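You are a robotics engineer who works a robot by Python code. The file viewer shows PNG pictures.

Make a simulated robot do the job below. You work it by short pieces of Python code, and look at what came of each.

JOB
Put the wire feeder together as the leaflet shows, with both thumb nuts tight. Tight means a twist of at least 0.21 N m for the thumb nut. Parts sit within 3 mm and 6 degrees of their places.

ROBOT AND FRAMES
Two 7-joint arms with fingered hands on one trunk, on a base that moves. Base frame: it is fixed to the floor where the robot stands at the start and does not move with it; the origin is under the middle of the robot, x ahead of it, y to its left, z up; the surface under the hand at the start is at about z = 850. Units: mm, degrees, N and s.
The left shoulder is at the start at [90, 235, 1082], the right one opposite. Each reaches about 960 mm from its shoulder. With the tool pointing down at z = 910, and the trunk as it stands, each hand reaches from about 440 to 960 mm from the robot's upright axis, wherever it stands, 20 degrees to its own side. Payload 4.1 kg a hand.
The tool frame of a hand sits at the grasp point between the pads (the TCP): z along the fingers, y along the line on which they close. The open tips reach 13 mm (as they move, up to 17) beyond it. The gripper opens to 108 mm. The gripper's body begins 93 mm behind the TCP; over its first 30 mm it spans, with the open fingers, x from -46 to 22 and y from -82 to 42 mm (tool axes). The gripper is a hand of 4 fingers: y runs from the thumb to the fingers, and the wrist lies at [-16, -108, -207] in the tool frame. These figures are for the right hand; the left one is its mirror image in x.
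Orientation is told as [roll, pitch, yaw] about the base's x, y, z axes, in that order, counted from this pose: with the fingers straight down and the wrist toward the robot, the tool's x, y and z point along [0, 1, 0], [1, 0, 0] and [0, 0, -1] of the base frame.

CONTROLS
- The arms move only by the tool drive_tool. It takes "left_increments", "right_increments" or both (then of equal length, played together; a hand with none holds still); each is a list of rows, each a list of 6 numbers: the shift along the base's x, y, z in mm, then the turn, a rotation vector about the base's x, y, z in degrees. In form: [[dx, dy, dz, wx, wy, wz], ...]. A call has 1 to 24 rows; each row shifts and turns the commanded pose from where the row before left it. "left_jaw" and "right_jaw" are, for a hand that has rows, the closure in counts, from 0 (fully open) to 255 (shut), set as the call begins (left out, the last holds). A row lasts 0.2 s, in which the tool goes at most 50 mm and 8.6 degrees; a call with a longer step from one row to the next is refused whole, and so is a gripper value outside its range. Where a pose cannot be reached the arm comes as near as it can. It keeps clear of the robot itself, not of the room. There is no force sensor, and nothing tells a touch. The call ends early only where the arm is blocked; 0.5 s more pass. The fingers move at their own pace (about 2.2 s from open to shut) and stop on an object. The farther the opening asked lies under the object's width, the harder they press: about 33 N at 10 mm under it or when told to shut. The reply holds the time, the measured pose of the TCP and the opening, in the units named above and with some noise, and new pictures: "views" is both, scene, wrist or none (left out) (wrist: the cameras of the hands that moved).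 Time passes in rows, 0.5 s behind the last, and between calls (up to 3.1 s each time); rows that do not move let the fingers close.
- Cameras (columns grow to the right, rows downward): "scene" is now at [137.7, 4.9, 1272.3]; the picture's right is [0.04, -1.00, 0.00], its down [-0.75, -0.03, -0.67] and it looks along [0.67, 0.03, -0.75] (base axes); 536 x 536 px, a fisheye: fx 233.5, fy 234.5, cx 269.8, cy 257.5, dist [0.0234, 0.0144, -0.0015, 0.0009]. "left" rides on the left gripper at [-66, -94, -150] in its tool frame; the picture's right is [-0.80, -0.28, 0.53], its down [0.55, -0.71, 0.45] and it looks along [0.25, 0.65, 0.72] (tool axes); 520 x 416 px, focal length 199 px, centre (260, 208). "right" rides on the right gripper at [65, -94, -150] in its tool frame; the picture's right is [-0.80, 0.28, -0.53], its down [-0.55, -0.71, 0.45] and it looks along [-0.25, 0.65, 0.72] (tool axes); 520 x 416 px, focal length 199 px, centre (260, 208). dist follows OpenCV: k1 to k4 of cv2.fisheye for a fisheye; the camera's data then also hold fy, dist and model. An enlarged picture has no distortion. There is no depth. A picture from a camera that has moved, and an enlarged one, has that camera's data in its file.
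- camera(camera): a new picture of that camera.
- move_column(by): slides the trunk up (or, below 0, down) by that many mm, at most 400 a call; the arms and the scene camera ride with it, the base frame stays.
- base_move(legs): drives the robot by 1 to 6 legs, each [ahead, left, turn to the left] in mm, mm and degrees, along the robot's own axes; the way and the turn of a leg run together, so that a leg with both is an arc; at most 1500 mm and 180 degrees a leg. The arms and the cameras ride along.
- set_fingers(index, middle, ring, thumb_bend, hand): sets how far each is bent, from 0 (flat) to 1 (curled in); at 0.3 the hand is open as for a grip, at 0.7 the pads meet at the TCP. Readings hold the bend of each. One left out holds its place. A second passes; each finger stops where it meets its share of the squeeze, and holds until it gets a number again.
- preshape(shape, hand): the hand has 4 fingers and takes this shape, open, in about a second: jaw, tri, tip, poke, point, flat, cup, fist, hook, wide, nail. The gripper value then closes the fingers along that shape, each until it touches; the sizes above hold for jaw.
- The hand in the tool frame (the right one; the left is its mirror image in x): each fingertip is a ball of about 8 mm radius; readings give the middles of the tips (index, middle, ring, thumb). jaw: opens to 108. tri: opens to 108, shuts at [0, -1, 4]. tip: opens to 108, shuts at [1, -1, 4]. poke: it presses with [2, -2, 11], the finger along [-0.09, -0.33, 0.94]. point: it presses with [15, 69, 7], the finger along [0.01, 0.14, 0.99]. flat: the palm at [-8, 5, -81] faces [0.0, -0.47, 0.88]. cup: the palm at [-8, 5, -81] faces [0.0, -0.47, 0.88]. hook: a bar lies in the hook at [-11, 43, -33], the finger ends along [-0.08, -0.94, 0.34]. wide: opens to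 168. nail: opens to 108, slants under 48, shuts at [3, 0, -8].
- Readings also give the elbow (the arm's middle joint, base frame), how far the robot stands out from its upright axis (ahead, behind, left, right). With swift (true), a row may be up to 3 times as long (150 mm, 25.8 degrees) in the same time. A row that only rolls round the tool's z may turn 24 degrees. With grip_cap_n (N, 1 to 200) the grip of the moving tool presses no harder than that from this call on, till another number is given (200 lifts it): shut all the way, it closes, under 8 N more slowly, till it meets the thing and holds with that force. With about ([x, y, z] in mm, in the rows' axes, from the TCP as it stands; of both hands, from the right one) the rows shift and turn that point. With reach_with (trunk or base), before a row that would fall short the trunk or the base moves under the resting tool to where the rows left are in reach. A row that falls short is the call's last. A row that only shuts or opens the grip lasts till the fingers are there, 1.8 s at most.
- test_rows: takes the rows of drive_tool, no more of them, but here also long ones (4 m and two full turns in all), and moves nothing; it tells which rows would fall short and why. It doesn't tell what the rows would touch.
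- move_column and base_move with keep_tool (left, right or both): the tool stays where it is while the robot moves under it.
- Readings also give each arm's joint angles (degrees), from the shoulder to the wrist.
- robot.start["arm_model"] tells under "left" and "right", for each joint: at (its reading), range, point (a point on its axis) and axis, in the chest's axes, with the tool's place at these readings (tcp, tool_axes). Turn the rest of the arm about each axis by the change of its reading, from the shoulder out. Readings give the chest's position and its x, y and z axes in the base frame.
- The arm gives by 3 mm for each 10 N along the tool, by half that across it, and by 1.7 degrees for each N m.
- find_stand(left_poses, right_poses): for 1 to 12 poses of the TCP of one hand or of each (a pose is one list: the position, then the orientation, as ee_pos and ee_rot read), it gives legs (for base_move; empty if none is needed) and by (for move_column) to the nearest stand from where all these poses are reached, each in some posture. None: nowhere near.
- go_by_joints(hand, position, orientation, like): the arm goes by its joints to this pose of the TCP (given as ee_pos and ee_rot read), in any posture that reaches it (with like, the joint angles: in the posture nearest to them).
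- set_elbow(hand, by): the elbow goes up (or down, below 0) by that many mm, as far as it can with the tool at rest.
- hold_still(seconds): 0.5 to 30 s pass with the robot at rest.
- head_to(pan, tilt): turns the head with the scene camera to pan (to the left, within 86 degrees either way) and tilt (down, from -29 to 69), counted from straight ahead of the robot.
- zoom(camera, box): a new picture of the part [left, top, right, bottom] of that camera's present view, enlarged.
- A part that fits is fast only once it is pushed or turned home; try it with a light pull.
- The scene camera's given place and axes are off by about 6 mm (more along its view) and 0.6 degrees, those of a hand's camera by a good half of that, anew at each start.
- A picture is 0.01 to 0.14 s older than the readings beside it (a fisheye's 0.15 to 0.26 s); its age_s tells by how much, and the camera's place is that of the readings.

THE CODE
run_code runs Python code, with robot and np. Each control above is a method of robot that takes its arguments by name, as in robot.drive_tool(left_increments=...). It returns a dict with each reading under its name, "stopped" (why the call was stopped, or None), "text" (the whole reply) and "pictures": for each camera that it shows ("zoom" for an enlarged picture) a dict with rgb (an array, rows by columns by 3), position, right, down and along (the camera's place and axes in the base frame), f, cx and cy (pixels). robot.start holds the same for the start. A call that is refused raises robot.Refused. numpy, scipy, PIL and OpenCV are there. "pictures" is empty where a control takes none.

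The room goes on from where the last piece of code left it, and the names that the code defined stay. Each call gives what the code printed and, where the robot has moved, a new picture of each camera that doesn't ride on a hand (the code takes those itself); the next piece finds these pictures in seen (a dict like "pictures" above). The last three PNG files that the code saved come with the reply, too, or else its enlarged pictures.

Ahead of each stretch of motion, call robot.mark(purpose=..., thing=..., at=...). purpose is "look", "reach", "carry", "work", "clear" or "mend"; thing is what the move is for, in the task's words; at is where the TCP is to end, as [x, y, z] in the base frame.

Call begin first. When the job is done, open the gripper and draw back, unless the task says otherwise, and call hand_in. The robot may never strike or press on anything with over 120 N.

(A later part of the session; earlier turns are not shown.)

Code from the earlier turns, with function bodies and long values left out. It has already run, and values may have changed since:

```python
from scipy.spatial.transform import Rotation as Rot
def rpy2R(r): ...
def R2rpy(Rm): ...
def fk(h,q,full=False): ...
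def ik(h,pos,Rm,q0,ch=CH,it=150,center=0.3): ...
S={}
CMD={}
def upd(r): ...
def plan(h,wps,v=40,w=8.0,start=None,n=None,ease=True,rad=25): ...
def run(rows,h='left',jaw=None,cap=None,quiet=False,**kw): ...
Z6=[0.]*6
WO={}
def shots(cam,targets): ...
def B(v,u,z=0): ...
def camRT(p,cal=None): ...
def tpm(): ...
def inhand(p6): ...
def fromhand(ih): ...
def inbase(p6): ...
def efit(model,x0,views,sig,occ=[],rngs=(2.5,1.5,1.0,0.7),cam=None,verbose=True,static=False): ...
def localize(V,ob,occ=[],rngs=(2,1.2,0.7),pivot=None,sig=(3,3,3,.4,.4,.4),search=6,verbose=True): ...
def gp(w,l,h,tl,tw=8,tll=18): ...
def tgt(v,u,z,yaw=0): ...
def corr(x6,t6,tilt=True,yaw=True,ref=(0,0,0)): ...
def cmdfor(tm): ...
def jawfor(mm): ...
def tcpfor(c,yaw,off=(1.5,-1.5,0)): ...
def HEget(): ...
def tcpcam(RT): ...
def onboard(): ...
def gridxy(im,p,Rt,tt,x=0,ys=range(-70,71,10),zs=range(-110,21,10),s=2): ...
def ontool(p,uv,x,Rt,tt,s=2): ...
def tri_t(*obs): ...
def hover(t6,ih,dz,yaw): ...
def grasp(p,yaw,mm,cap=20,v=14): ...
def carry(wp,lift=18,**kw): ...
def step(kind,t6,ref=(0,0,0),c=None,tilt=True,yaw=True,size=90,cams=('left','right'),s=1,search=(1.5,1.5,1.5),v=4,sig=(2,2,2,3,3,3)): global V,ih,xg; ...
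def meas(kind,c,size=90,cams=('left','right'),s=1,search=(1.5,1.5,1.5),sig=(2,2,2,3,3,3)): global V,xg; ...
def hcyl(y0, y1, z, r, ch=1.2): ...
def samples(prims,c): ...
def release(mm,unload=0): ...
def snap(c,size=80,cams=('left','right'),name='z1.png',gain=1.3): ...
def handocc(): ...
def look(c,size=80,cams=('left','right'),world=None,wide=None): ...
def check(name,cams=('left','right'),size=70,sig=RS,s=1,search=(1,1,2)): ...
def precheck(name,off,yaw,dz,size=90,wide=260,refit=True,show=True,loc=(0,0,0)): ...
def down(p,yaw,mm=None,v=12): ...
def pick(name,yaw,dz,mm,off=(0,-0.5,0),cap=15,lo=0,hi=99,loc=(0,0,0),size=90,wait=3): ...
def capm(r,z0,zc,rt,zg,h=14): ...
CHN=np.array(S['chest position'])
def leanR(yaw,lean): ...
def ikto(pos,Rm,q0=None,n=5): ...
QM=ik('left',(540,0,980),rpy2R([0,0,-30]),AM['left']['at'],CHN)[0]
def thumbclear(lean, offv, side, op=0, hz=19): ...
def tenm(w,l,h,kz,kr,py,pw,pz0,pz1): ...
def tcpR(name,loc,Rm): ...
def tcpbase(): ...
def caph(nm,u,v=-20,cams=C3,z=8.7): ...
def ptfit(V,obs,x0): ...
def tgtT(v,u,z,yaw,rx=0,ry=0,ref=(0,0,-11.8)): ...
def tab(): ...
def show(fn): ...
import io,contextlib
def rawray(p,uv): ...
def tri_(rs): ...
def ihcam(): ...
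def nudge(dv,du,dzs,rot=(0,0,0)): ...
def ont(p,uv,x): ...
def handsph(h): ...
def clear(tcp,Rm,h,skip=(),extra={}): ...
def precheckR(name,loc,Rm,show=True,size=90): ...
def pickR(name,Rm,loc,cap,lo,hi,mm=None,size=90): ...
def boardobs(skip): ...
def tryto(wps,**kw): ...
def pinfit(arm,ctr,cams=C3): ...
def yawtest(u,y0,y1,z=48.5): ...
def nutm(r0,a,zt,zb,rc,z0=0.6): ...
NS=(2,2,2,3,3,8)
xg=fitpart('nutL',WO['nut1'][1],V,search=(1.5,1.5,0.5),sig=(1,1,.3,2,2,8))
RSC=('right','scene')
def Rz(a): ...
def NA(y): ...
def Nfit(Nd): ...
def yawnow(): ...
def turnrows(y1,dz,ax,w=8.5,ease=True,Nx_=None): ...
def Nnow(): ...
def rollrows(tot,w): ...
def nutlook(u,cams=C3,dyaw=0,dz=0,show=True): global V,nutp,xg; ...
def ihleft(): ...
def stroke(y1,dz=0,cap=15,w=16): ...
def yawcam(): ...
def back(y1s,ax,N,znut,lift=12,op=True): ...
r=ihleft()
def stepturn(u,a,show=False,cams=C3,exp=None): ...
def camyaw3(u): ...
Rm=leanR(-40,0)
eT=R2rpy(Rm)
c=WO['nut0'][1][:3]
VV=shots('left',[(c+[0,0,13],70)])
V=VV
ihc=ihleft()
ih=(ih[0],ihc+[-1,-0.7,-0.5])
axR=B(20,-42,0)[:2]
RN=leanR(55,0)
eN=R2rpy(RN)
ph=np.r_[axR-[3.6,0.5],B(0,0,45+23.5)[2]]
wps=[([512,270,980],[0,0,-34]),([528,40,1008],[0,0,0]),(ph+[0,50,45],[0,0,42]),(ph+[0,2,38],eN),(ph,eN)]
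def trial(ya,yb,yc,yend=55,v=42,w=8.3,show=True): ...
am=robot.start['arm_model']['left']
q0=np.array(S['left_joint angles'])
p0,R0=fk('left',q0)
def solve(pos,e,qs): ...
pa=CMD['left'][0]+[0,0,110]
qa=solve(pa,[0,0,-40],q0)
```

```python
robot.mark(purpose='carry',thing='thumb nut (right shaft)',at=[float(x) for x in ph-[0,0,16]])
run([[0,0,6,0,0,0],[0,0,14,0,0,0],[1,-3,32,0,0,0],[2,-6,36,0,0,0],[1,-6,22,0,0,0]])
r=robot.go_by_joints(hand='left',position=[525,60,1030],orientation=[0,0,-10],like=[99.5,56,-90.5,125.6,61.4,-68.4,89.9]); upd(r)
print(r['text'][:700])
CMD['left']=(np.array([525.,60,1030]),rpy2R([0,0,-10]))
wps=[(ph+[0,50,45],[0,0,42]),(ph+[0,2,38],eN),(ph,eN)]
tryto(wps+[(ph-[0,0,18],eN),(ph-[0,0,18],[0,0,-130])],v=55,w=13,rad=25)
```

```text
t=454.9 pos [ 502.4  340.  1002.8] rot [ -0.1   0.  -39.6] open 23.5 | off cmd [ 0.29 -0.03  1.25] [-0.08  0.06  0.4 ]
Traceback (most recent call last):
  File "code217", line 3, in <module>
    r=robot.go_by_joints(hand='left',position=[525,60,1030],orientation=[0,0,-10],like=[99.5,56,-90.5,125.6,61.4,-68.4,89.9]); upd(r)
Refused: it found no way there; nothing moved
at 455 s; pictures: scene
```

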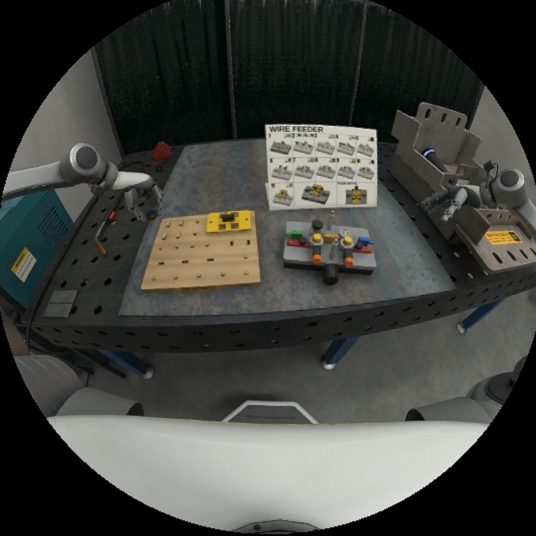

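```python
print(S['left_joint angles'],S['left_elbow'])
def trial2(mid,yend=55,n=22):
    e_=[0,0,yend]; wps=mid+[(ph+[0,2,38],e_),(ph,e_)]
    rows=plan('left',wps,v=42,w=8.3,rad=25); n0=len(rows)
    if len(rows)>24: rows=plan('left',wps,n=23,rad=25)
    t=robot.test_rows(left_increments=rows)['text']; print([(list(map(int,p_)),e[2]) for p_,e in mid],yend,n0,t.split('\n')[0][:150]); return 'every row' in t
for x_ in (530,580):
  for y1,y2 in ((100,-40),(0,-100),(150,-100)):
    for ya in (-45,-70,-95):
        trial2([([x_,y1,1008],[0,0,ya]),([x_,y2,1008],[0,0,30])])
```

```text
[111.3, 90.0, -126.2, 101.6, -48.7, 32.7, 146.3] [141.3, 564.3, 1314.5]
[([530, 100, 1008], -45), ([530, -40, 1008], 30)] 55 20 left hand would fall short: row 8, 9, 10, 11, 12, 13, 14, 15, 16, 17, 18, 19 (row 8: joint 3, 7 at its end (1 is at the shoulder); short by 17.0 mm an
[([530, 100, 1008], -70), ([530, -40, 1008], 30)] 55 23 left hand would fall short: row 11, 12, 13, 14, 15, 16, 17, 18, 19, 20, 21, 22 (row 11: joint 3, 7 at its end (1 is at the shoulder); short by 11.0 mm
[([530, 100, 1008], -95), ([530, -40, 1008], 30)] 55 27 left hand would fall short: row 13, 14, 15, 16, 17, 18, 19, 20, 21, 22, 23 (row 13: joint 3, 7 at its end (1 is at the shoulder); short by 12.0 mm and
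[([530, 0, 1008], -45), ([530, -100, 1008], 30)] 55 22 left hand would fall short: row 10, 11, 12, 13, 14, 15, 16 (row 10: joint 3, 7 at its end (1 is at the shoulder); short by 5.0 mm and 3.0 degrees; ano
[([530, 0, 1008], -70), ([530, -100, 1008], 30)] 55 25 left hand would fall short: row 12, 13, 14, 15, 16, 17, 18, 19, 20, 21, 22, 23 (row 12: joint 3, 7 at its end (1 is at the shoulder); short by 2.0 mm 
[([530, 0, 1008], -95), ([530, -100, 1008], 30)] 55 28 left hand would fall short: row 14, 15, 16, 17, 18, 19, 20, 21, 22, 23 (row 14: joint 3, 7 at its end (1 is at the shoulder); short by 7.0 mm and 11.0
[([530, 150, 1008], -45), ([530, -100, 1008], 30)] 55 19 left hand would fall short: row 7, 8, 9, 10, 11, 12, 13, 14, 15, 16, 17, 18 (row 7: joint 3, 7 at its end (1 is at the shoulder); short by 18.0 mm and
[([530, 150, 1008], -70), ([530, -100, 1008], 30)] 55 21 left hand would fall short: row 9, 10, 11, 12, 13, 14, 15, 16, 17, 18, 19, 20 (row 9: joint 3, 7 at its end (1 is at the shoulder); short by 4.0 mm an
[([530, 150, 1008], -95), ([530, -100, 1008], 30)] 55 26 left hand would fall short: row 13, 14, 15, 16, 17, 18, 19, 20, 21, 22, 23 (row 13: joint 3, 7 at its end (1 is at the shoulder); short by 16.0 mm and
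[([580, 100, 1008], -45), ([580, -40, 1008], 30)] 55 21 left hand would fall short: row 9, 10, 11, 12, 13, 14, 15, 16, 17, 18, 19, 20 (row 9: joint 3, 7 at its end (1 is at the shoulder); short by 13.0 mm a
[([580, 100, 1008], -70), ([580, -40, 1008], 30)] 55 23 left hand would fall short: row 11, 12, 13, 14, 15, 16, 17, 18, 19, 20, 21, 22 (row 11: joint 3, 7 at its end (1 is at the shoulder); short by 4.0 mm 
[([580, 100, 1008], -95), ([580, -40, 1008], 30)] 55 27 left hand would fall short: row 13, 14, 15, 16, 17, 18, 19, 20, 21, 22, 23 (row 13: joint 3, 7 at its end (1 is at the shoulder); short by 8.0 mm and 
[([580, 0, 1008], -45), ([580, -100, 1008], 30)] 55 22 left hand would fall short: row 11, 12, 13, 14, 15, 16, 17, 18, 19 (row 11: joint 3, 7 at its end (1 is at the shoulder); short by 7.0 mm and 7.0 degr
[([580, 0, 1008], -70), ([580, -100, 1008], 30)] 55 25 left hand would fall short: row 13, 14, 15, 16, 17, 18, 19, 20, 21, 22, 23 (row 13: joint 3, 7 at its end (1 is at the shoulder); short by 7.0 mm and 
[([580, 0, 1008], -95), ([580, -100, 1008], 30)] 55 28 left hand would fall short: row 14, 15, 16, 17, 18, 19, 20, 21, 22, 23 (row 14: joint 3, 7 at its end (1 is at the shoulder); short by 4.0 mm and 7.0 
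[([580, 150, 1008], -45), ([580, -100, 1008], 30)] 55 19 left hand would fall short: row 8, 9, 10, 11, 12, 13, 14, 15, 16, 17, 18 (row 8: joint 5, 6, 7 at its end (1 is at the shoulder); short by 3.0 mm and 
[([580, 150, 1008], -70), ([580, -100, 1008], 30)] 55 22 left hand would fall short: row 11, 12, 13, 14, 15, 16, 17, 18, 19, 20, 21 (row 11: joint 3, 7 at its end (1 is at the shoulder); short by 20.0 mm and
[([580, 150, 1008], -95), ([580, -100, 1008], 30)] 55 26 left hand would fall short: row 13, 14, 15, 16, 17, 18, 19, 20, 21, 22, 23 (row 13: joint 3, 7 at its end (1 is at the shoulder); short by 5.0 mm and
at 455 s; pictures: scene
```

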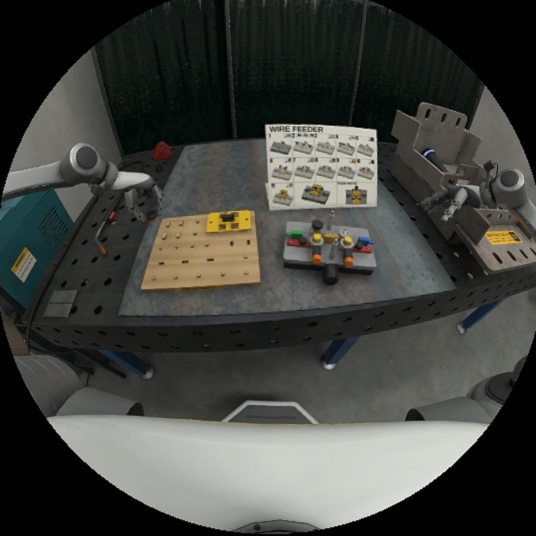

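```python
qa=np.array(S['left_joint angles']); pa=fk('left',qa)[0]+CHN
def swing(qb,n=13):
    pts=[fk('left',qa*(1-f)+qb*f) for f in np.linspace(0,1,n)]; P_=np.array([p+CHN for p,_ in pts]); a,b=P_[0],P_[-1]; u=(b-a)/np.linalg.norm(b-a)
    s=np.clip((P_-a)@u,0,np.linalg.norm(b-a)); dev=np.linalg.norm(P_-a-s[:,None]*u,axis=1).max()
    return round(dev),round(P_[:,2].min()),round(max(np.degrees(np.arccos(-R_[2,2])) for _,R_ in pts)),round(P_[:,0].max())
res=[]
for pos in ([515,200,1010],[530,100,1020],[540,0,1020],[540,-80,1020]):
    for yw in (-90,-65,-40,-15):
        for seed in ([125,60,-120,110,100,-30,20],[90,80,-85,120,70,-45,35],[135,30,-130,100,130,-20,10]):
            q,err,mg,el=ik('left',np.array(pos,float),rpy2R([0,0,yw]),np.array(seed,float),CHN,it=40,center=0.02)
            if err<0.5 and q[5]<-5 and mg>8: res.append((swing(q),pos,yw,np.round(q),round(mg),np.round(el)))
res.sort(key=lambda r:r[0][0])
for r in res[:25]: print(r)
```

```text
code219:5: RuntimeWarning: invalid value encountered in arccos
  return round(dev),round(P_[:,2].min()),round(max(np.degrees(np.arccos(-R_[2,2])) for _,R_ in pts)),round(P_[:,0].max())
Traceback (most recent call last):
  File "code219", line 11, in <module>
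    if err<0.5 and q[5]<-5 and mg>8: res.append((swing(q),pos,yw,np.round(q),round(mg),np.round(el)))
                                                 ~~~~~^^^
  File "code219", line 5, in swing
    return round(dev),round(P_[:,2].min()),round(max(np.degrees(np.arccos(-R_[2,2])) for _,R_ in pts)),round(P_[:,0].max())
                                           ~~~~~^^^^^^^^^^^^^^^^^^^^^^^^^^^^^^^^^^^^^^^^^^^^^^^^^^^^^^
ValueError: cannot convert float NaN to integer
at 455 s; pictures: none, as the robot has not moved
```

```python
def swing(qb,n=13):
    pts=[fk('left',qa*(1-f)+qb*f) for f in np.linspace(0,1,n)]; P_=np.array([p+CHN for p,_ in pts]); a,b=P_[0],P_[-1]; u=(b-a)/np.linalg.norm(b-a)
    s=np.clip((P_-a)@u,0,np.linalg.norm(b-a)); dev=np.linalg.norm(P_-a-s[:,None]*u,axis=1).max()
    return round(dev),round(P_[:,2].min()),round(max(np.degrees(np.arccos(min(1,-R_[2,2]))) for _,R_ in pts)),round(P_[:,0].max())
res=[]
for pos in ([515,200,1010],[530,100,1020],[540,0,1020],[540,-80,1020]):
    for yw in (-90,-65,-40,-15):
        for seed in ([125,60,-120,110,100,-30,20],[90,80,-85,120,70,-45,35],[135,30,-130,100,130,-20,10]):
            q,err,mg,el=ik('left',np.array(pos,float),rpy2R([0,0,yw]),np.array(seed,float),CHN,it=40,center=0.02)
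            if err<0.5 and q[5]<-5 and mg>8: res.append((swing(q),pos,yw,np.round(q),round(mg),np.round(el)))
res.sort(key=lambda r:r[0][0])
for r in res[:25]: print(r)
```

```text
((106, 1011, 24, 580), [530, 100, 1020], -40, array([ 119.,   61., -122.,  123.,   70.,  -26.,   59.]), 21, array([ 267.,  425., 1378.]))
((110, 1010, 26, 572), [515, 200, 1010], -15, array([ 117.,   73., -124.,  131.,   55.,  -40.,   83.]), 13, array([ 221.,  489., 1357.]))
((111, 1011, 27, 585), [530, 100, 1020], -15, array([ 119.,   59., -120.,  126.,   58.,  -43.,   93.]), 18, array([ 277.,  411., 1378.]))
((115, 1010, 25, 577), [515, 200, 1010], -40, array([ 119.,   74., -126.,  126.,   77.,  -24.,   41.]), 18, array([ 213.,  492., 1363.]))
((115, 1011, 24, 591), [540, 0, 1020], -40, array([ 119.,   48., -118.,  116.,   68.,  -28.,   69.]), 28, array([ 310.,  345., 1381.]))
((128, 1011, 28, 600), [540, 0, 1020], -15, array([ 120.,   45., -117.,  119.,   63.,  -45.,   99.]), 25, array([ 315.,  321., 1386.]))
((130, 1011, 24, 601), [540, -80, 1020], -40, array([ 120.,   37., -116.,  110.,   71.,  -29.,   74.]), 31, array([ 328.,  275., 1381.]))
((148, 1011, 28, 613), [540, -80, 1020], -15, array([ 122.,   34., -114.,  111.,   68.,  -46.,  101.]), 33, array([ 328.,  246., 1387.]))
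((149, 1010, 34, 602), [515, 200, 1010], -15, array([ 87.,  76., -85., 131.,  60., -59.,  71.]), 13, array([ 230.,  530., 1254.]))
((153, 1011, 34, 619), [530, 100, 1020], -40, array([ 91.,  65., -84., 123.,  72., -50.,  47.]), 21, array([ 286.,  478., 1259.]))
((153, 1011, 36, 619), [530, 100, 1020], -15, array([ 91.,  62., -84., 127.,  60., -66.,  79.]), 17, array([ 302.,  461., 1255.]))
((155, 1010, 33, 608), [515, 200, 1010], -40, array([ 88.,  79., -86., 126.,  78., -45.,  35.]), 18, array([ 217.,  537., 1263.]))
((161, 1011, 34, 634), [540, 0, 1020], -40, array([ 94.,  51., -84., 117.,  68., -54.,  56.]), 27, array([ 341.,  400., 1253.]))
((168, 1011, 29, 639), [540, 0, 1020], -65, array([ 114.,   49., -108.,  109.,  107.,  -26.,   10.]), 35, array([ 318.,  359., 1359.]))
((168, 1011, 28, 639), [540, 0, 1020], -65, array([ 123.,   45., -119.,  108.,  124.,  -19.,   -1.]), 28, array([ 305.,  320., 1400.]))
((168, 1011, 37, 638), [540, 0, 1020], -15, array([ 95.,  47., -84., 119.,  60., -71.,  85.]), 25, array([ 353.,  375., 1252.]))
((171, 1011, 30, 639), [530, 100, 1020], -65, array([ 120.,   59., -118.,  113.,  124.,  -24.,  -11.]), 29, array([ 274.,  411., 1383.]))
((173, 1011, 31, 639), [530, 100, 1020], -65, array([ 112.,   63., -108.,  114.,  113.,  -30.,   -3.]), 30, array([ 278.,  437., 1350.]))
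((174, 1011, 29, 642), [540, -80, 1020], -65, array([ 116.,   39., -107.,  104.,  104.,  -25.,   19.]), 40, array([ 338.,  292., 1359.]))
((174, 1011, 34, 645), [540, -80, 1020], -40, array([ 96.,  40., -83., 110.,  67., -57.,  60.]), 34, array([ 369.,  330., 1250.]))
((177, 1011, 27, 642), [540, -80, 1020], -65, array([ 125.,   34., -119.,  102.,  125.,  -17.,    5.]), 28, array([ 316.,  246., 1404.]))
((185, 1010, 31, 642), [515, 200, 1010], -65, array([ 115.,   73., -115.,  115.,  126.,  -31.,  -23.]), 29, array([ 228.,  486., 1354.]))
((186, 1011, 35, 650), [530, 100, 1020], -65, array([ 93.,  65., -83., 115., 100., -44.,   4.]), 29, array([ 288.,  473., 1268.]))
((186, 1011, 34, 657), [540, 0, 1020], -65, array([ 95.,  52., -83., 110.,  92., -45.,  16.]), 34, array([ 338.,  402., 1261.]))
((186, 1011, 37, 654), [540, -80, 1020], -15, array([ 97.,  36., -84., 111.,  61., -74.,  88.]), 33, array([ 376.,  300., 1250.]))
at 455 s; pictures: none, as the robot has not moved
```

```python
def jrows(qb,pos,yw,n=10):
    c,Rc=CMD['left']; pts=[fk('left',qa*(1-f)+qb*f) for f in np.linspace(0,1,n+1)]
    d0=c-(pts[0][0]+CHN); d1=np.array(pos)-(pts[-1][0]+CHN)
    P_=[p+CHN+d0*(1-f)+d1*f for (p,_),f in zip(pts,np.linspace(0,1,n+1))]; R_=[r for _,r in pts]; R_[0]=Rc; R_[-1]=rpy2R([0,0,yw])
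    return [[*map(float,P_[i+1]-P_[i]),*map(float,Rot.from_matrix(R_[i+1]@R_[i].T).as_rotvec(degrees=True))] for i in range(n)]
cands=[]
for sw,pos,yw,qb,mg,el in res[:8]:
    for n in (10,12,13):
        rows=jrows(qb,pos,yw,n); a=np.array(rows); ok=np.linalg.norm(a[:,:3],axis=1).max()<=50 and np.linalg.norm(a[:,3:],axis=1).max()<=8.6
        if ok: break
    wps=[(ph+[0,50,45],[0,0,42]),(ph+[0,2,38],eN),(ph,eN)]
    r2=plan('left',wps,start=(np.array(pos,float),rpy2R([0,0,yw])),n=24-len(rows),rad=25)
    t=robot.test_rows(left_increments=rows+r2)['text']; print(pos,yw,n,ok,np.linalg.norm(a[:,:3],axis=1).max().round(),np.linalg.norm(a[:,3:],axis=1).max().round(1),t.split('\n')[0][:140])
    cands.append((rows,pos,yw))
```

```text
[530, 100, 1020] -40 13 False 52.0 6.9 left hand would fall short: row 15, 16, 17, 18, 19, 20, 21, 22, 23, 24 (row 15: joint 3, 7 at its end (1 is at the shoulder); short by 30.0 
[515, 200, 1010] -15 13 True 46.0 8.1 every row is in reach
[530, 100, 1020] -15 13 False 55.0 8.5 left hand would fall short: row 22 (row 22: the arm would meet the robot's body; short by 20.0 mm and 5.0 degrees; another posture of the ar
[515, 200, 1010] -40 12 True 49.0 7.6 left hand would fall short: row 14, 15, 16, 17, 18, 19, 20, 21, 22, 23, 24 (row 14: joint 3, 7 at its end (1 is at the shoulder); short by 3
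[540, 0, 1020] -40 13 False 58.0 6.9 left hand would fall short: row 15, 16, 17, 18, 19, 20, 21, 22, 23, 24 (row 15: joint 3, 7 at its end (1 is at the shoulder); short by 13.0 
[540, 0, 1020] -15 13 False 64.0 7.8 left hand would fall short: row 20 (row 20: the arm would meet the robot's body; short by 20.0 mm and 8.0 degrees; another posture of the ar
[540, -80, 1020] -40 13 False 64.0 6.9 left hand would fall short: row 15, 16, 17, 18, 19, 20, 21, 22, 23, 24 (row 15: joint 3, 7 at its end (1 is at the shoulder); short by 3.0 m
[540, -80, 1020] -15 13 False 70.0 8.9 left hand would fall short: row 21 (row 21: the arm would meet the robot's body; short by 13.0 mm and 8.0 degrees; another posture of the ar
at 455 s; pictures: scene
```

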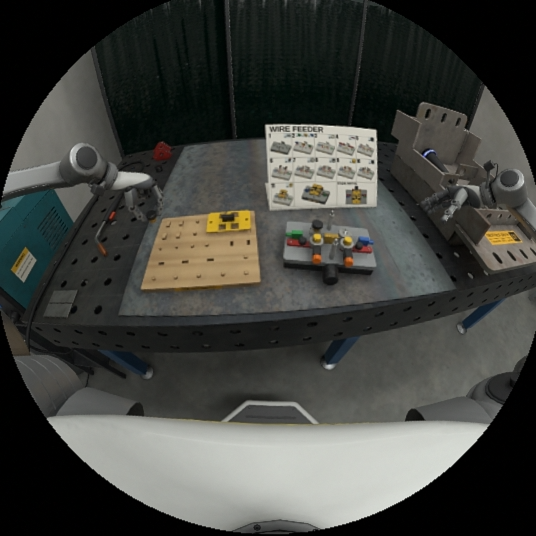

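```python
rows,pos,yw=cands[1]
r2=plan('left',[(ph+[0,50,45],[0,0,42]),(ph+[0,2,38],eN),(ph,eN)],start=(np.array(pos,float),rpy2R([0,0,yw])),n=24-len(rows),rad=25)
a=np.array(rows+r2); print(np.round(CMD['left'][0]+np.cumsum(a[:,:3],0))); print(np.linalg.norm(a[:,:3],axis=1).max(),np.linalg.norm(a[:,3:],axis=1).max())
assert np.linalg.norm(a[:,:3],axis=1).max()<=50 and np.linalg.norm(a[:,3:],axis=1).max()<=8.6
run(rows+r2); print(S['left_joint angles'],S['left_elbow'],S['left_fingertips'])
```

```text
[[ 514.  301. 1023.]
 [ 525.  267. 1043.]
 [ 535.  240. 1063.]
 [ 545.  218. 1079.]
 [ 554.  201. 1092.]
 [ 562.  190. 1099.]
 [ 568.  182. 1101.]
 [ 572.  178. 1096.]
 [ 571.  178. 1086.]
 [ 566.  180. 1071.]
 [ 555.  184. 1053.]
 [ 538.  191. 1032.]
 [ 515.  200. 1010.]
 [ 516.  176. 1010.]
 [ 518.  132. 1010.]
 [ 520.   89. 1010.]
 [ 523.   45. 1010.]
 [ 525.    2. 1009.]
 [ 527.  -42. 1009.]
 [ 529.  -86. 1009.]
 [ 531. -129. 1009.]
 [ 532. -168. 1006.]
 [ 532. -194.  984.]
 [ 532. -195.  964.]]
45.985867285291185 8.645599792170518
Traceback (most recent call last):
  File "code222", line 4, in <module>
    assert np.linalg.norm(a[:,:3],axis=1).max()<=50 and np.linalg.norm(a[:,3:],axis=1).max()<=8.6
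           ^^^^^^^^^^^^^^^^^^^^^^^^^^^^^^^^^^^^^^^^^^^^^^^^^^^^^^^^^^^^^^^^^^^^^^^^^^^^^^^^^^^^^^
AssertionError
at 455 s; pictures: none, as the robot has not moved
```

```python
r2=plan('left',[(ph+[0,50,45],[0,0,38]),(ph+[0,2,38],[0,0,49]),(ph,eN)],start=(np.array(pos,float),rpy2R([0,0,yw])),n=24-len(rows),rad=25)
a=np.array(rows+r2); print(np.round(CMD['left'][0]+np.cumsum(a[:,:3],0))[-5:]); print(np.linalg.norm(a[:,:3],axis=1).max(),np.linalg.norm(a[:,3:],axis=1).max())
assert np.linalg.norm(a[:,:3],axis=1).max()<=50 and np.linalg.norm(a[:,3:],axis=1).max()<=8.6
t=robot.test_rows(left_increments=rows+r2)['text']; assert 'every row' in t,t
run(rows+r2); print(S['left_joint angles'],S['left_elbow'],S['left_fingertips'])
meas('nutL',B(20,-42,55),size=80,sig=(2,2,2,3,3,12),cams=RSC,search=(3,3,3))
```

```text
[[ 529.  -84. 1009.]
 [ 531. -127. 1009.]
 [ 532. -169. 1006.]
 [ 532. -194.  984.]
 [ 532. -195.  964.]]
45.985867285291185 8.499087608650115
t=461.2 pos [ 530.5 -194.   966.8] rot [ 0.  -0.1 55.7] open 23.4 | off cmd [-1.51  1.03  2.73] [ 0.08 -0.06  0.7 ]
[117.6, -3.2, -102.7, 66.5, 101.0, -92.5, 141.4] [314.9, 31.1, 1279.9] [[-8.5, 18.2, 3.7], [9.7, 17.2, 4.1], [26.7, -4.9, -70.9], [0.6, -20.8, 3.3]]
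   right cam corr [-1.34  1.44 -0.62 -0.15  0.07  0.01] sd [0.06 0.22 0.25]
   scene cam corr [-0.39 -0.21 -0.14 -0.06  0.2   0.  ] sd [0.19 0.08 0.18]
   fit: ['63pts med 0.07', '75pts med 0.05']
   sd [0.14 0.13 0.06 0.33 0.27 0.79]
in base [ 19.8  -41.07  45.09   0.71   0.39 121.17] in hand [-0.39  0.62 23.05] was [ 0.59  1.18 24.84]
at 461 s; pictures: scene, z1.png, z2.png
```

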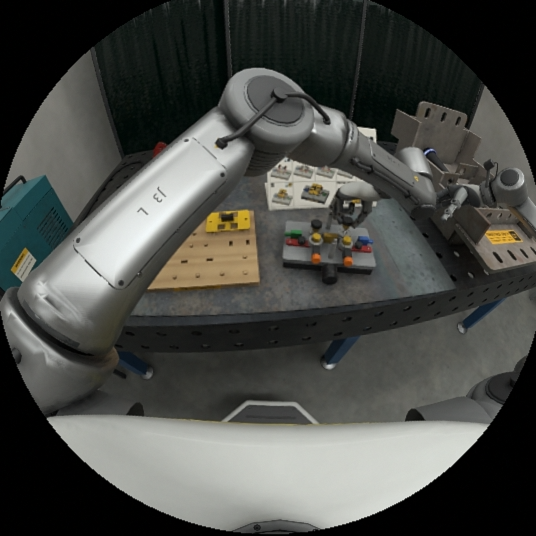

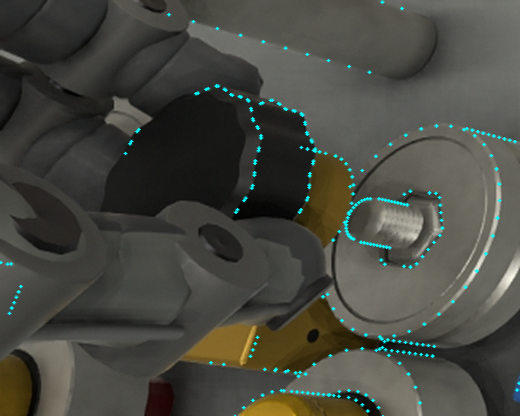

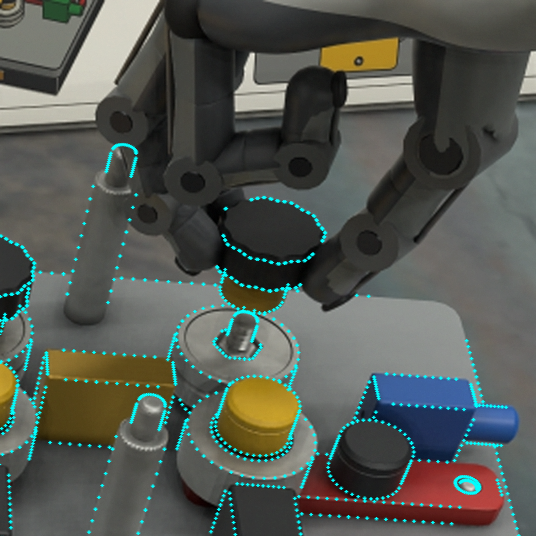

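```python
CMD['left']=(CMD['left'][0],Rz(0.4)@CMD['left'][1])
ih=inhand(xg)
nudge(0.2,-0.8,[-4,-3.8])
meas('nutL',B(20,-42,45),size=70,sig=NS,cams=RSC,search=(1.5,1.5,1.5))
b=inbase(xg); ih=inhand(xg); dv,du=20-b[0],-42-b[1]
if abs(dv)<1.3 and abs(du)<1.3:
    r=b[2]-28.75+1.4
    nudge(dv*.7,du*.7,[-1.5,-(r-1.5)*.35,-(r-1.5)*.35,-(r-1.5)*.3])
    meas('nutL',B(20,-42,40),size=70,sig=NS,cams=RSC,search=(1.5,1.5,3)); print(S['left_fingertips'])
```

```text
t=462.3 pos [ 530.8 -195.3  958.3] rot [ 0.  -0.1 55.7] open 23.4 | off cmd [-1.35  0.54  2.03] [ 0.08 -0.06  0.3 ]
   right cam corr [-1.37  1.51 -0.83 -0.07  0.03 -0.03] sd [0.08 0.21 0.25]
   scene cam corr [ 0.03 -0.3  -0.47 -0.05  0.24 -0.02] sd [0.19 0.08 0.18]
   fit: ['64pts med 0.04', '73pts med 0.05']
   sd [0.14 0.13 0.07 0.31 0.27 0.81]
in base [ 20.08 -42.52  37.16   0.79  -0.08 121.62] in hand [-0.37  0.39 22.48] was [-0.39  0.62 23.05]
t=463.8 pos [ 531.2 -195.3  948.9] rot [ 0.  -0.1 55.7] open 22.9 | off cmd [-0.92  0.18  2.44] [ 0.08 -0.06  0.3 ]
   right cam corr [-1.44  1.53 -0.78 -0.08  0.01 -0.07] sd [0.09 0.23 0.28]
   scene cam corr [-0.55 -0.04  0.05 -0.06  0.23 -0.05] sd [0.2  0.08 0.18]
   fit: ['60pts med 0.04', '77pts med 0.07']
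   sd [0.15 0.14 0.07 0.35 0.3  0.8 ]
in base [ 19.85 -41.88  28.88  -0.14   0.02 120.22] in hand [ 0.46  0.6  21.37] was [-0.37  0.39 22.48]
[[-9.8, 16.8, 3.9], [8.9, 16.6, 3.6], [26.7, -4.9, -70.9], [0.6, -20.8, 3.3]]
at 464 s; pictures: scene, z1.png, z2.png
```

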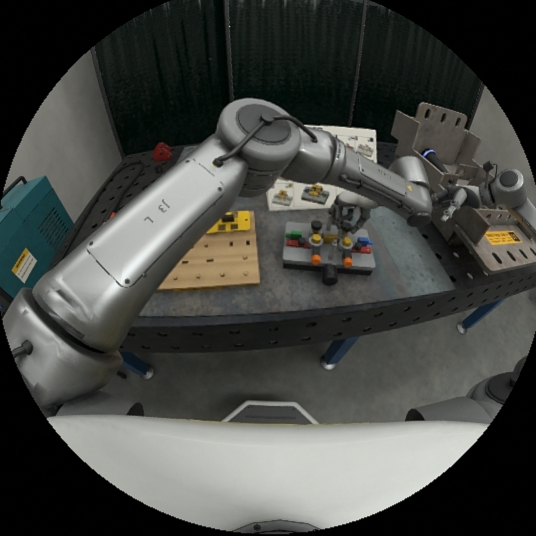

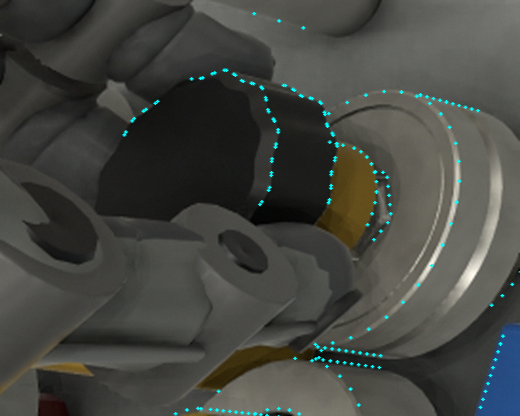

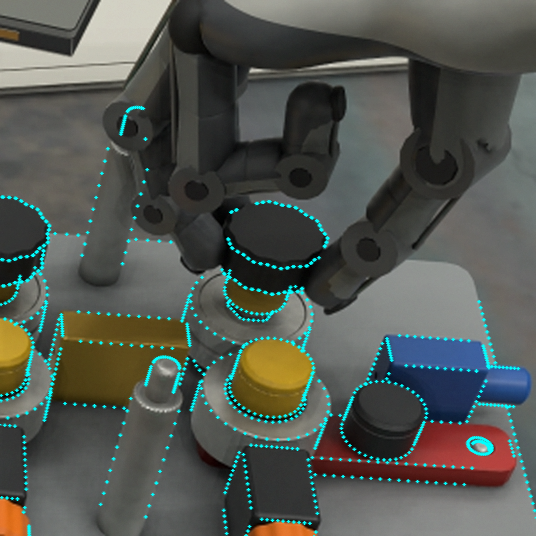

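```python
print('N',axR-CMD['left'][0][:2]); nutp=xg.copy()
def cyc(y1,y2,w=16):
    rows=rollrows(y1-yawnow(),w)+rollrows(y2-y1,22.6)
    if len(rows)>24: rows=rollrows(y1-yawnow(),w*1.2)+rollrows(y2-y1,23.5)
    t=robot.test_rows(left_increments=rows)['text']; print(y1,y2,len(rows),t.split('\n')[0][:150]); return 'every row' in t
for y1,y2 in ((-130,70),(-135,75),(-125,65)): cyc(y1,y2)
```

```text
N [3.49 0.95]
-130 70 23 every row is in reach
-135 75 24 every row is in reach
-125 65 23 every row is in reach
at 464 s; pictures: scene
```

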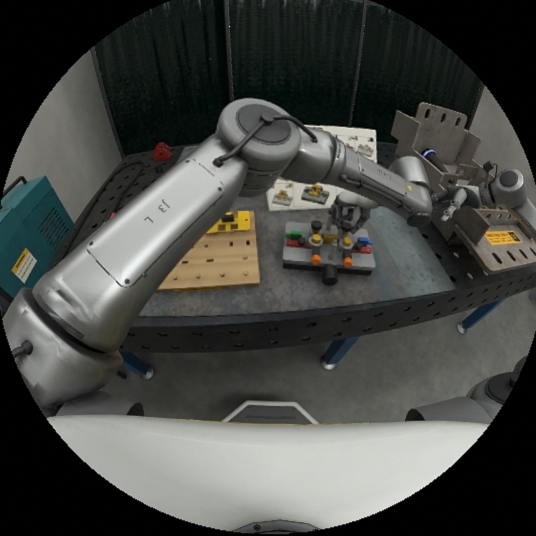

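```python
robot.mark(purpose='work',thing='thumb nut (right shaft)',at=[532,-195,947])
tot=0; y0n=nutp[5]
run([[0.3,0,-0.6,0,0,0]]+rollrows(-130-yawnow(),13))
nutlook(-42,dyaw=-185,dz=-0.64); r=ihleft(); print(S['left_joint angles'], Nnow())
```

```text
t=467.7 pos [ 532.1 -195.3  949. ] rot [  -0.2   -0.4 -130. ] open 23.5 | off cmd [-0.32  0.18  3.14] [-0.18  0.41 -0.  ]
   left cam corr [-1.42  1.18 -1.29  0.17  0.21 -0.12] sd [0.09 0.12 0.2 ]
   right cam corr [-1.44  1.35 -0.62 -0.11  0.04 -0.09] sd [0.1  0.31 0.38]
   scene cam corr [ 0.25 -0.31 -1.25 -0.05  0.27 -0.01] sd [0.19 0.07 0.17]
nut [ 20.16 -41.78  28.26   0.52   0.06] turned -184.2 expected -185 [('70', '0.07'), ('28', '0.06'), ('80', '0.06')]
   ihcam (array([ 0.98,  0.13, 22.08]), array([2.93, 1.86, 0.06])) tips [[-9.8, 16.8, 3.9], [9.0, 17.8, 3.5], [26.7, -4.9, -70.9], [0.6, -20.8, 3.3]]
   nut in hand (left cam only) [ 1.34  0.65 22.95]    fit: ['64pts med 0.03']
[94.5, 7.4, -68.9, 50.4, 124.0, -80.2, -71.0] [3.97 1.38]
at 468 s; pictures: scene, z1.png, z2.png, z3.png
```

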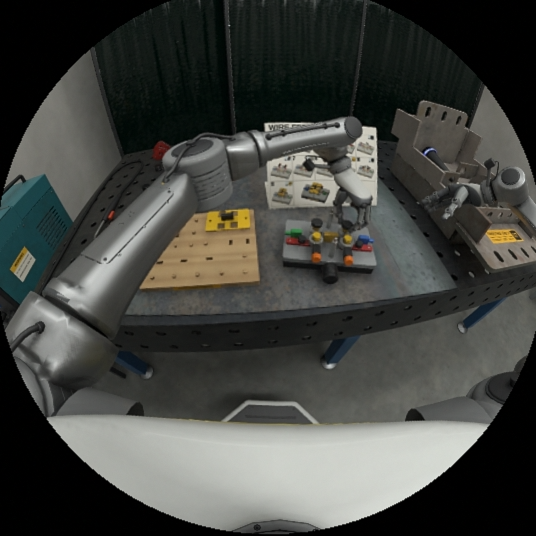

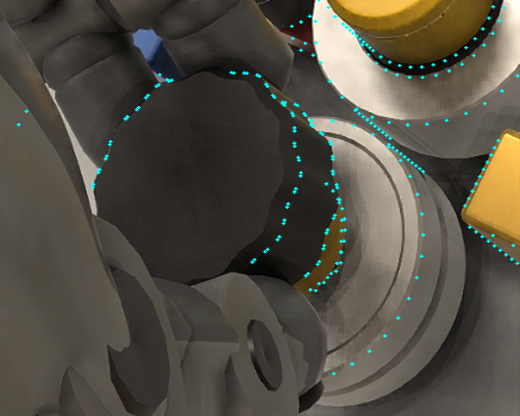

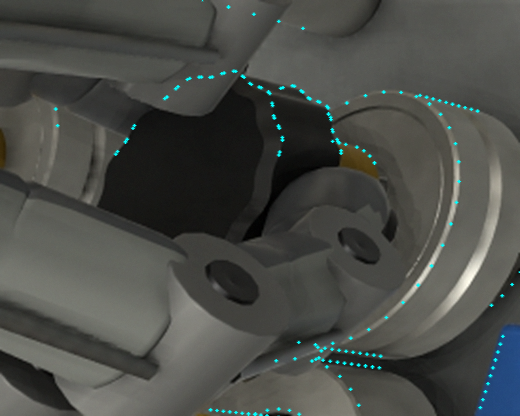

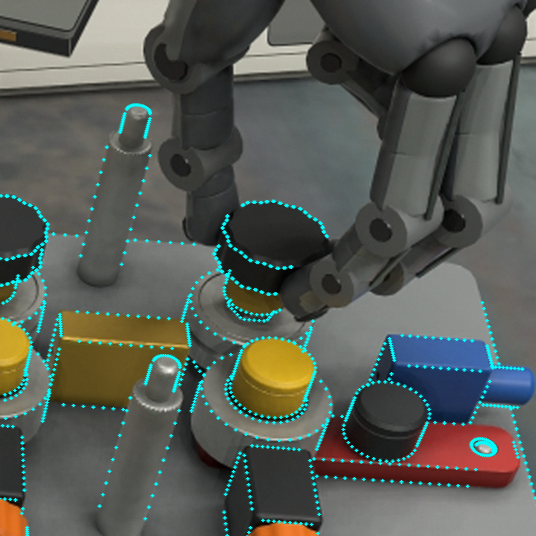

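```python
tot=184.2; NR=np.array([3.5,0.9])
def stroke(y1s,dz=0,cap=15,yback=70):
    run([Z6],jaw=jawfor(13),cap=cap); assert 17<S['left_opening']<29
    for y1 in y1s:
        for w in (16,13.5):
            if cyc(y1,yback,w): 
                a=y1-yawnow(); run([[0,0,dz,0,0,0]]+rollrows(a,w)); return a
    raise RuntimeError('no stroke')
def cycle(show=False):
    global tot,V
    z0=inbase(nutp)[2]
    back([70,62,55],axR,NR,z0+0.2)
    with contextlib.redirect_stdout(io.StringIO()): V=look(B(20,-42,40),70,('left',))
    r=ihleft(); assert np.hypot(r[0]-1,r[1])<3 and 22<r[2]<26
    a=stroke([-130,-120,-105],dz=-0.7); y0=nutp[5]
    with contextlib.redirect_stdout(io.StringIO()): nutlook(-42,dyaw=a+2,dz=a/360*1.25,show=show)
    tot+=y0-nutp[5]; print('turned',round(y0-nutp[5],1),'total',round(tot),'nut',inbase(nutp)[:5],S['left_joint angles'])
    assert inbase(nutp)[2]<z0-0.3
for i in range(3): cycle(i==2)
```

```text
t=469.3 pos [ 533.1 -195.2  948.2] rot [  -0.2   -0.1 -130.1] open 35.8 | off cmd [0.68 0.28 2.34] [ 0.05  0.22 -0.1 ]
back to 70 22.6
t=472.5 pos [ 533.3 -195.1  950.2] rot [ 0.   0.2 69.9] open 35.9 | off cmd [1.19 0.33 2.17] [-0.19  0.07 -0.1 ]
   nut in hand (left cam only) [ 2.18  0.87 24.47]    fit: ['103pts med 0.04']
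t=473.8 pos [ 532.9 -195.4  950. ] rot [ 0.   0.2 69.9] open 25.9 | off cmd [0.79 0.03 1.97] [-0.19  0.07 -0.1 ]
-130 70 24 every row is in reach
t=477.4 pos [ 532.5 -195.5  950.1] rot [   0.    -0.1 -129.9] open 25.0 | off cmd [ 0.39 -0.07  2.77] [-0.08  0.06  0.1 ]
turned 202.7 total 387 nut [ 19.96 -41.78  27.59  -0.36  -0.26] [93.4, 7.7, -67.2, 51.9, 121.4, -80.3, -69.8]
t=479.2 pos [ 532.2 -195.2  949.9] rot [  -0.1    0.2 -129.8] open 35.0 | off cmd [0.09 0.23 2.57] [ 0.22 -0.05  0.2 ]
back to 70 22.6
t=482.4 pos [ 531.5 -195.5  950.1] rot [ 0.2 -0.1 70.2] open 35.1 | off cmd [-0.61 -0.07  2.74] [0.16 0.15 0.2 ]
   nut in hand (left cam only) [ 1.56  1.16 24.95]    fit: ['122pts med 0.03']
t=483.6 pos [ 530.3 -195.4  949.6] rot [ 0.2 -0.1 70.1] open 25.4 | off cmd [-1.81  0.03  2.24] [0.16 0.15 0.1 ]
-130 70 24 every row is in reach
t=487.1 pos [ 531.5 -196.9  948. ] rot [   0.3   -0.5 -129.6] open 23.4 | off cmd [-0.61 -1.47  1.34] [-0.58  0.09  0.4 ]
turned 193.7 total 581 nut [ 20.18 -41.85  26.8    0.42   0.39] [92.8, 7.7, -66.1, 52.5, 120.5, -80.2, -69.1]
t=488.9 pos [ 531.5 -195.8  949.2] rot [  -0.3    0.  -129.9] open 35.7 | off cmd [-0.61 -0.37  2.54] [0.19 0.23 0.1 ]
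back to 70 22.6
t=492.1 pos [ 531.8 -196.1  949.3] rot [ 0.  -0.1 70. ] open 35.7 | off cmd [-0.31 -0.67  2.73] [ 0.09 -0.03 -0.  ]
   nut in hand (left cam only) [ 1.72  1.93 24.02]    fit: ['112pts med 0.05']
t=493.4 pos [ 531.8 -195.7  949.3] rot [ 0.  -0.1 69.9] open 23.1 | off cmd [-0.31 -0.27  2.73] [ 0.09 -0.03 -0.1 ]
-130 70 24 every row is in reach
t=496.9 pos [ 532.1 -196.2  948.3] rot [   0.    -0.6 -129.7] open 23.0 | off cmd [-0.01 -0.77  2.43] [-0.46  0.38  0.3 ]
turned 201.1 total 782 nut [ 20.04 -41.83  26.19  -0.17  -0.47] [93.4, 7.7, -67.3, 52.0, 121.9, -80.1, -69.6]
at 497 s; pictures: scene, z1.png, z2.png, z3.png
```

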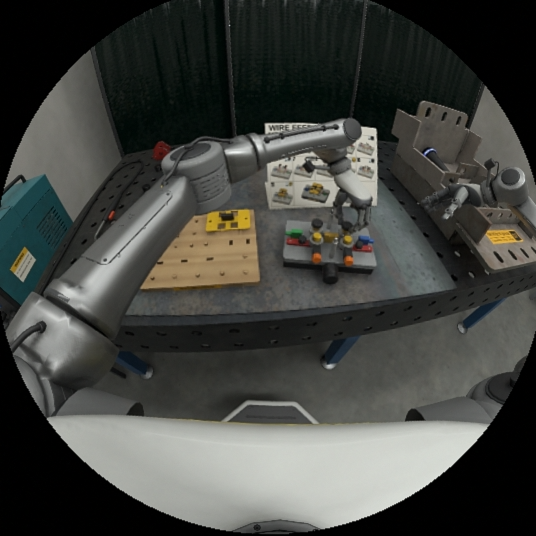

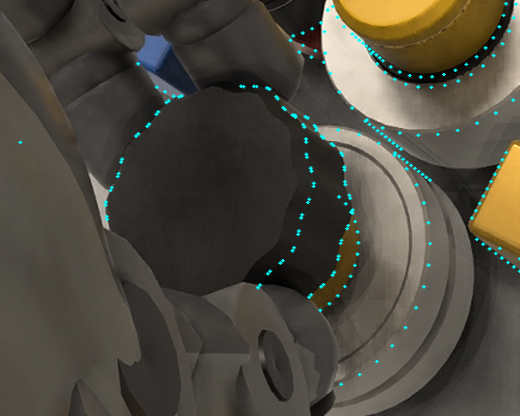

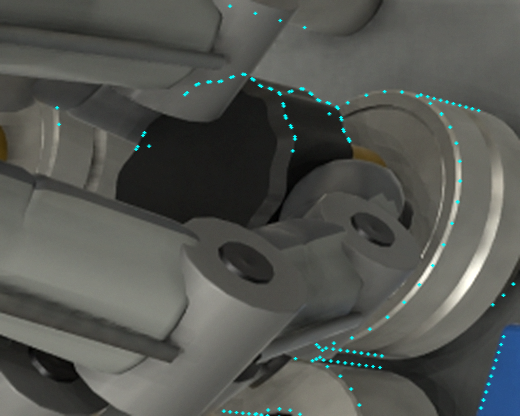

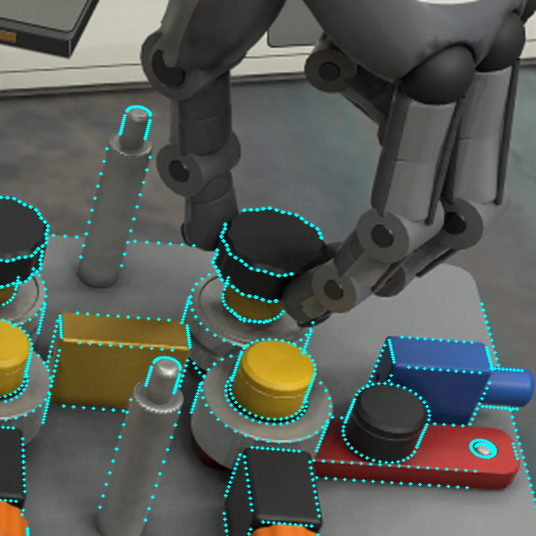

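```python
for i in range(3): cycle(i==2)
```

```text
t=498.4 pos [ 531.1 -196.7  948.9] rot [  -0.3   -0.1 -129.6] open 36.3 | off cmd [-1.01 -1.27  3.03] [0.12 0.29 0.4 ]
back to 70 22.6
t=501.6 pos [ 530.8 -195.8  948.5] rot [-0.2 -0.2 70.3] open 33.2 | off cmd [-1.31 -0.37  2.54] [ 0.12 -0.26  0.3 ]
   nut in hand (left cam only) [ 0.56  1.38 24.45]    fit: ['111pts med 0.03']
t=502.9 pos [ 529.3 -197.4  948.3] rot [-0.1 -0.2 70.2] open 23.3 | off cmd [-2.81 -1.97  2.34] [ 0.15 -0.16  0.2 ]
-130 70 24 every row is in reach
t=506.4 pos [ 533.9 -197.2  948.8] rot [   0.3   -0.3 -129.8] open 22.2 | off cmd [ 1.79 -1.77  3.54] [-0.42 -0.04  0.2 ]
turned 199.4 total 981 nut [ 20.03 -41.84  25.43   0.04   0.55] [93.6, 7.7, -66.9, 51.9, 121.4, -80.2, -69.7]
t=507.9 pos [ 531.3 -195.5  947.3] rot [  -0.3    0.  -130. ] open 35.1 | off cmd [-0.81 -0.07  2.04] [ 0.19  0.23 -0.  ]
back to 70 22.6
t=511.0 pos [ 531.  -195.9  946.5] rot [-0.1 -0.1 70.2] open 34.9 | off cmd [-1.11 -0.47  1.3 ] [ 0.06 -0.13  0.2 ]
   nut in hand (left cam only) [ 1.27  1.41 23.67]    fit: ['121pts med 0.04']
t=512.3 pos [ 530.6 -196.   948.1] rot [-0.1 -0.1 70.1] open 22.4 | off cmd [-1.51 -0.57  2.9 ] [ 0.06 -0.13  0.1 ]
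-130 70 24 every row is in reach
t=515.8 pos [ 532.4 -195.5  946.5] rot [   0.2   -0.4 -129.8] open 21.8 | off cmd [ 0.29 -0.07  2.  ] [-0.44  0.1   0.2 ]
turned 197.1 total 1178 nut [ 19.96 -41.83  24.87   0.13  -0.45] [93.0, 7.7, -66.7, 52.3, 121.0, -80.0, -69.6]
t=517.2 pos [ 531.9 -195.3  946.3] rot [  -0.2    0.  -129.9] open 34.9 | off cmd [-0.21  0.13  1.8 ] [0.13 0.15 0.1 ]
back to 70 22.6
t=520.4 pos [ 532.1 -197.   948.3] rot [-0.1 -0.1 70.2] open 34.9 | off cmd [-0.01 -1.57  3.66] [ 0.06 -0.13  0.2 ]
   nut in hand (left cam only) [ 2.7   2.52 25.02]    fit: ['112pts med 0.05']
Traceback (most recent call last):
  File "code228", line 1, in <module>
    for i in range(3): cycle(i==2)
                       ~~~~~^^^^^^
  File "code227", line 14, in cycle
    r=ihleft(); assert np.hypot(r[0]-1,r[1])<3 and 22<r[2]<26
                       ^^^^^^^^^^^^^^^^^^^^^^^^^^^^^^^^^^^^^^
AssertionError
at 520 s; pictures: scene, 2738_zoom.png, 2739_zoom.png, 2740_zoom.png
```

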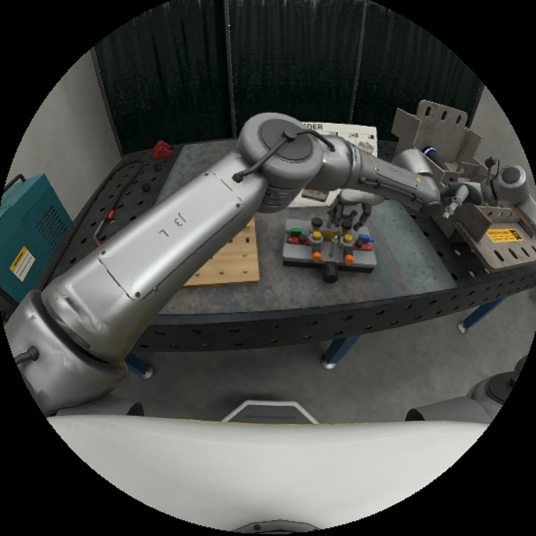

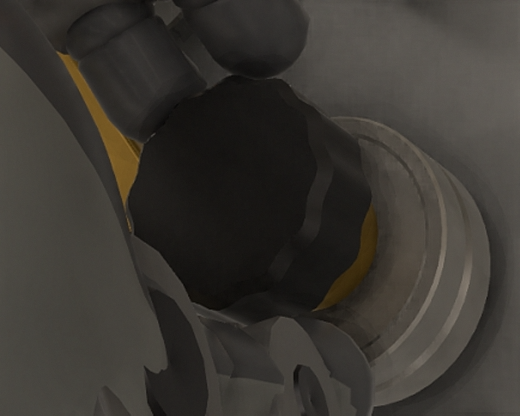

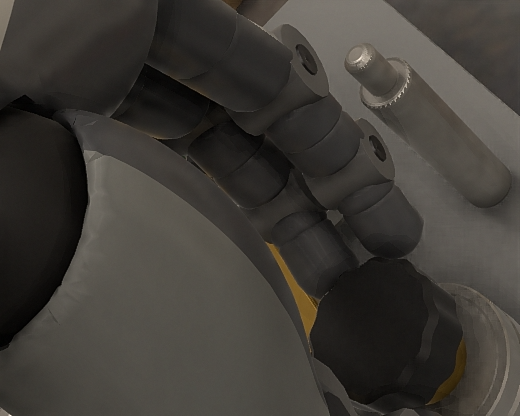

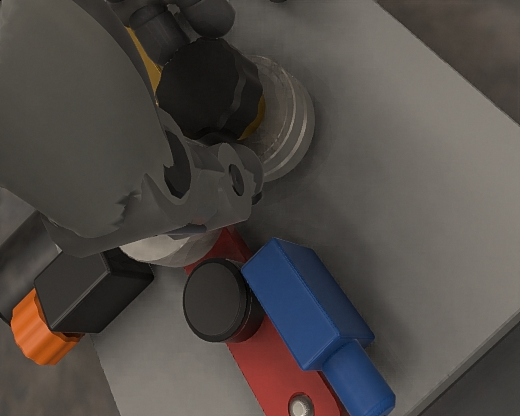

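```python
d=CMD['left'][1]@np.array([0.8,1.4,0.4])
run([[*map(float,d),0,0,0]],quiet=True)
z0=inbase(nutp)[2]
a=stroke([-130,-120,-105],dz=-0.5); y0=nutp[5]
nutlook(-42,dyaw=a+2,dz=a/360*1.25); tot+=y0-nutp[5]; print('total',tot); r=ihleft()
```

```text
t=522.2 pos [ 530.6 -195.2  946.9] rot [-0.1  0.2 70.1] open 23.8 | off cmd [-1.24 -1.36  2.66] [-0.22 -0.03  0.1 ]
-130 70 24 every row is in reach
t=525.7 pos [ 533.  -195.1  947. ] rot [   0.1   -0.7 -130. ] open 23.9 | off cmd [ 1.16 -1.26  3.26] [-0.6   0.37  0.  ]
   left cam corr [-0.81  0.07 -0.91  0.17 -0.04  0.03] sd [0.11 0.14 0.19]
   right cam corr [-0.52  0.23 -0.27 -0.01  0.08 -0.  ] sd [0.09 0.31 0.38]
   scene cam corr [ 0.01 -0.19 -0.17 -0.03  0.27 -0.05] sd [0.21 0.08 0.18]
nut [ 19.98 -41.79  24.1   -0.27   0.24] turned -200.3 expected -197.9999999999996 [('77', '0.07'), ('25', '0.07'), ('87', '0.05')]
   ihcam (array([ 1.56,  1.1 , 23.5 ]), array([ 3.39,  1.48, -0.57])) tips [[-8.9, 19.5, 4.3], [10.9, 19.1, 2.8], [27.4, -4.0, -71.6], [1.9, -19.6, 3.6]]
total 1378.5686664477307
   nut in hand (left cam only) [ 1.79  1.3  23.95]    fit: ['75pts med 0.04']
at 526 s; pictures: scene, z1.png, z2.png, z3.png
```

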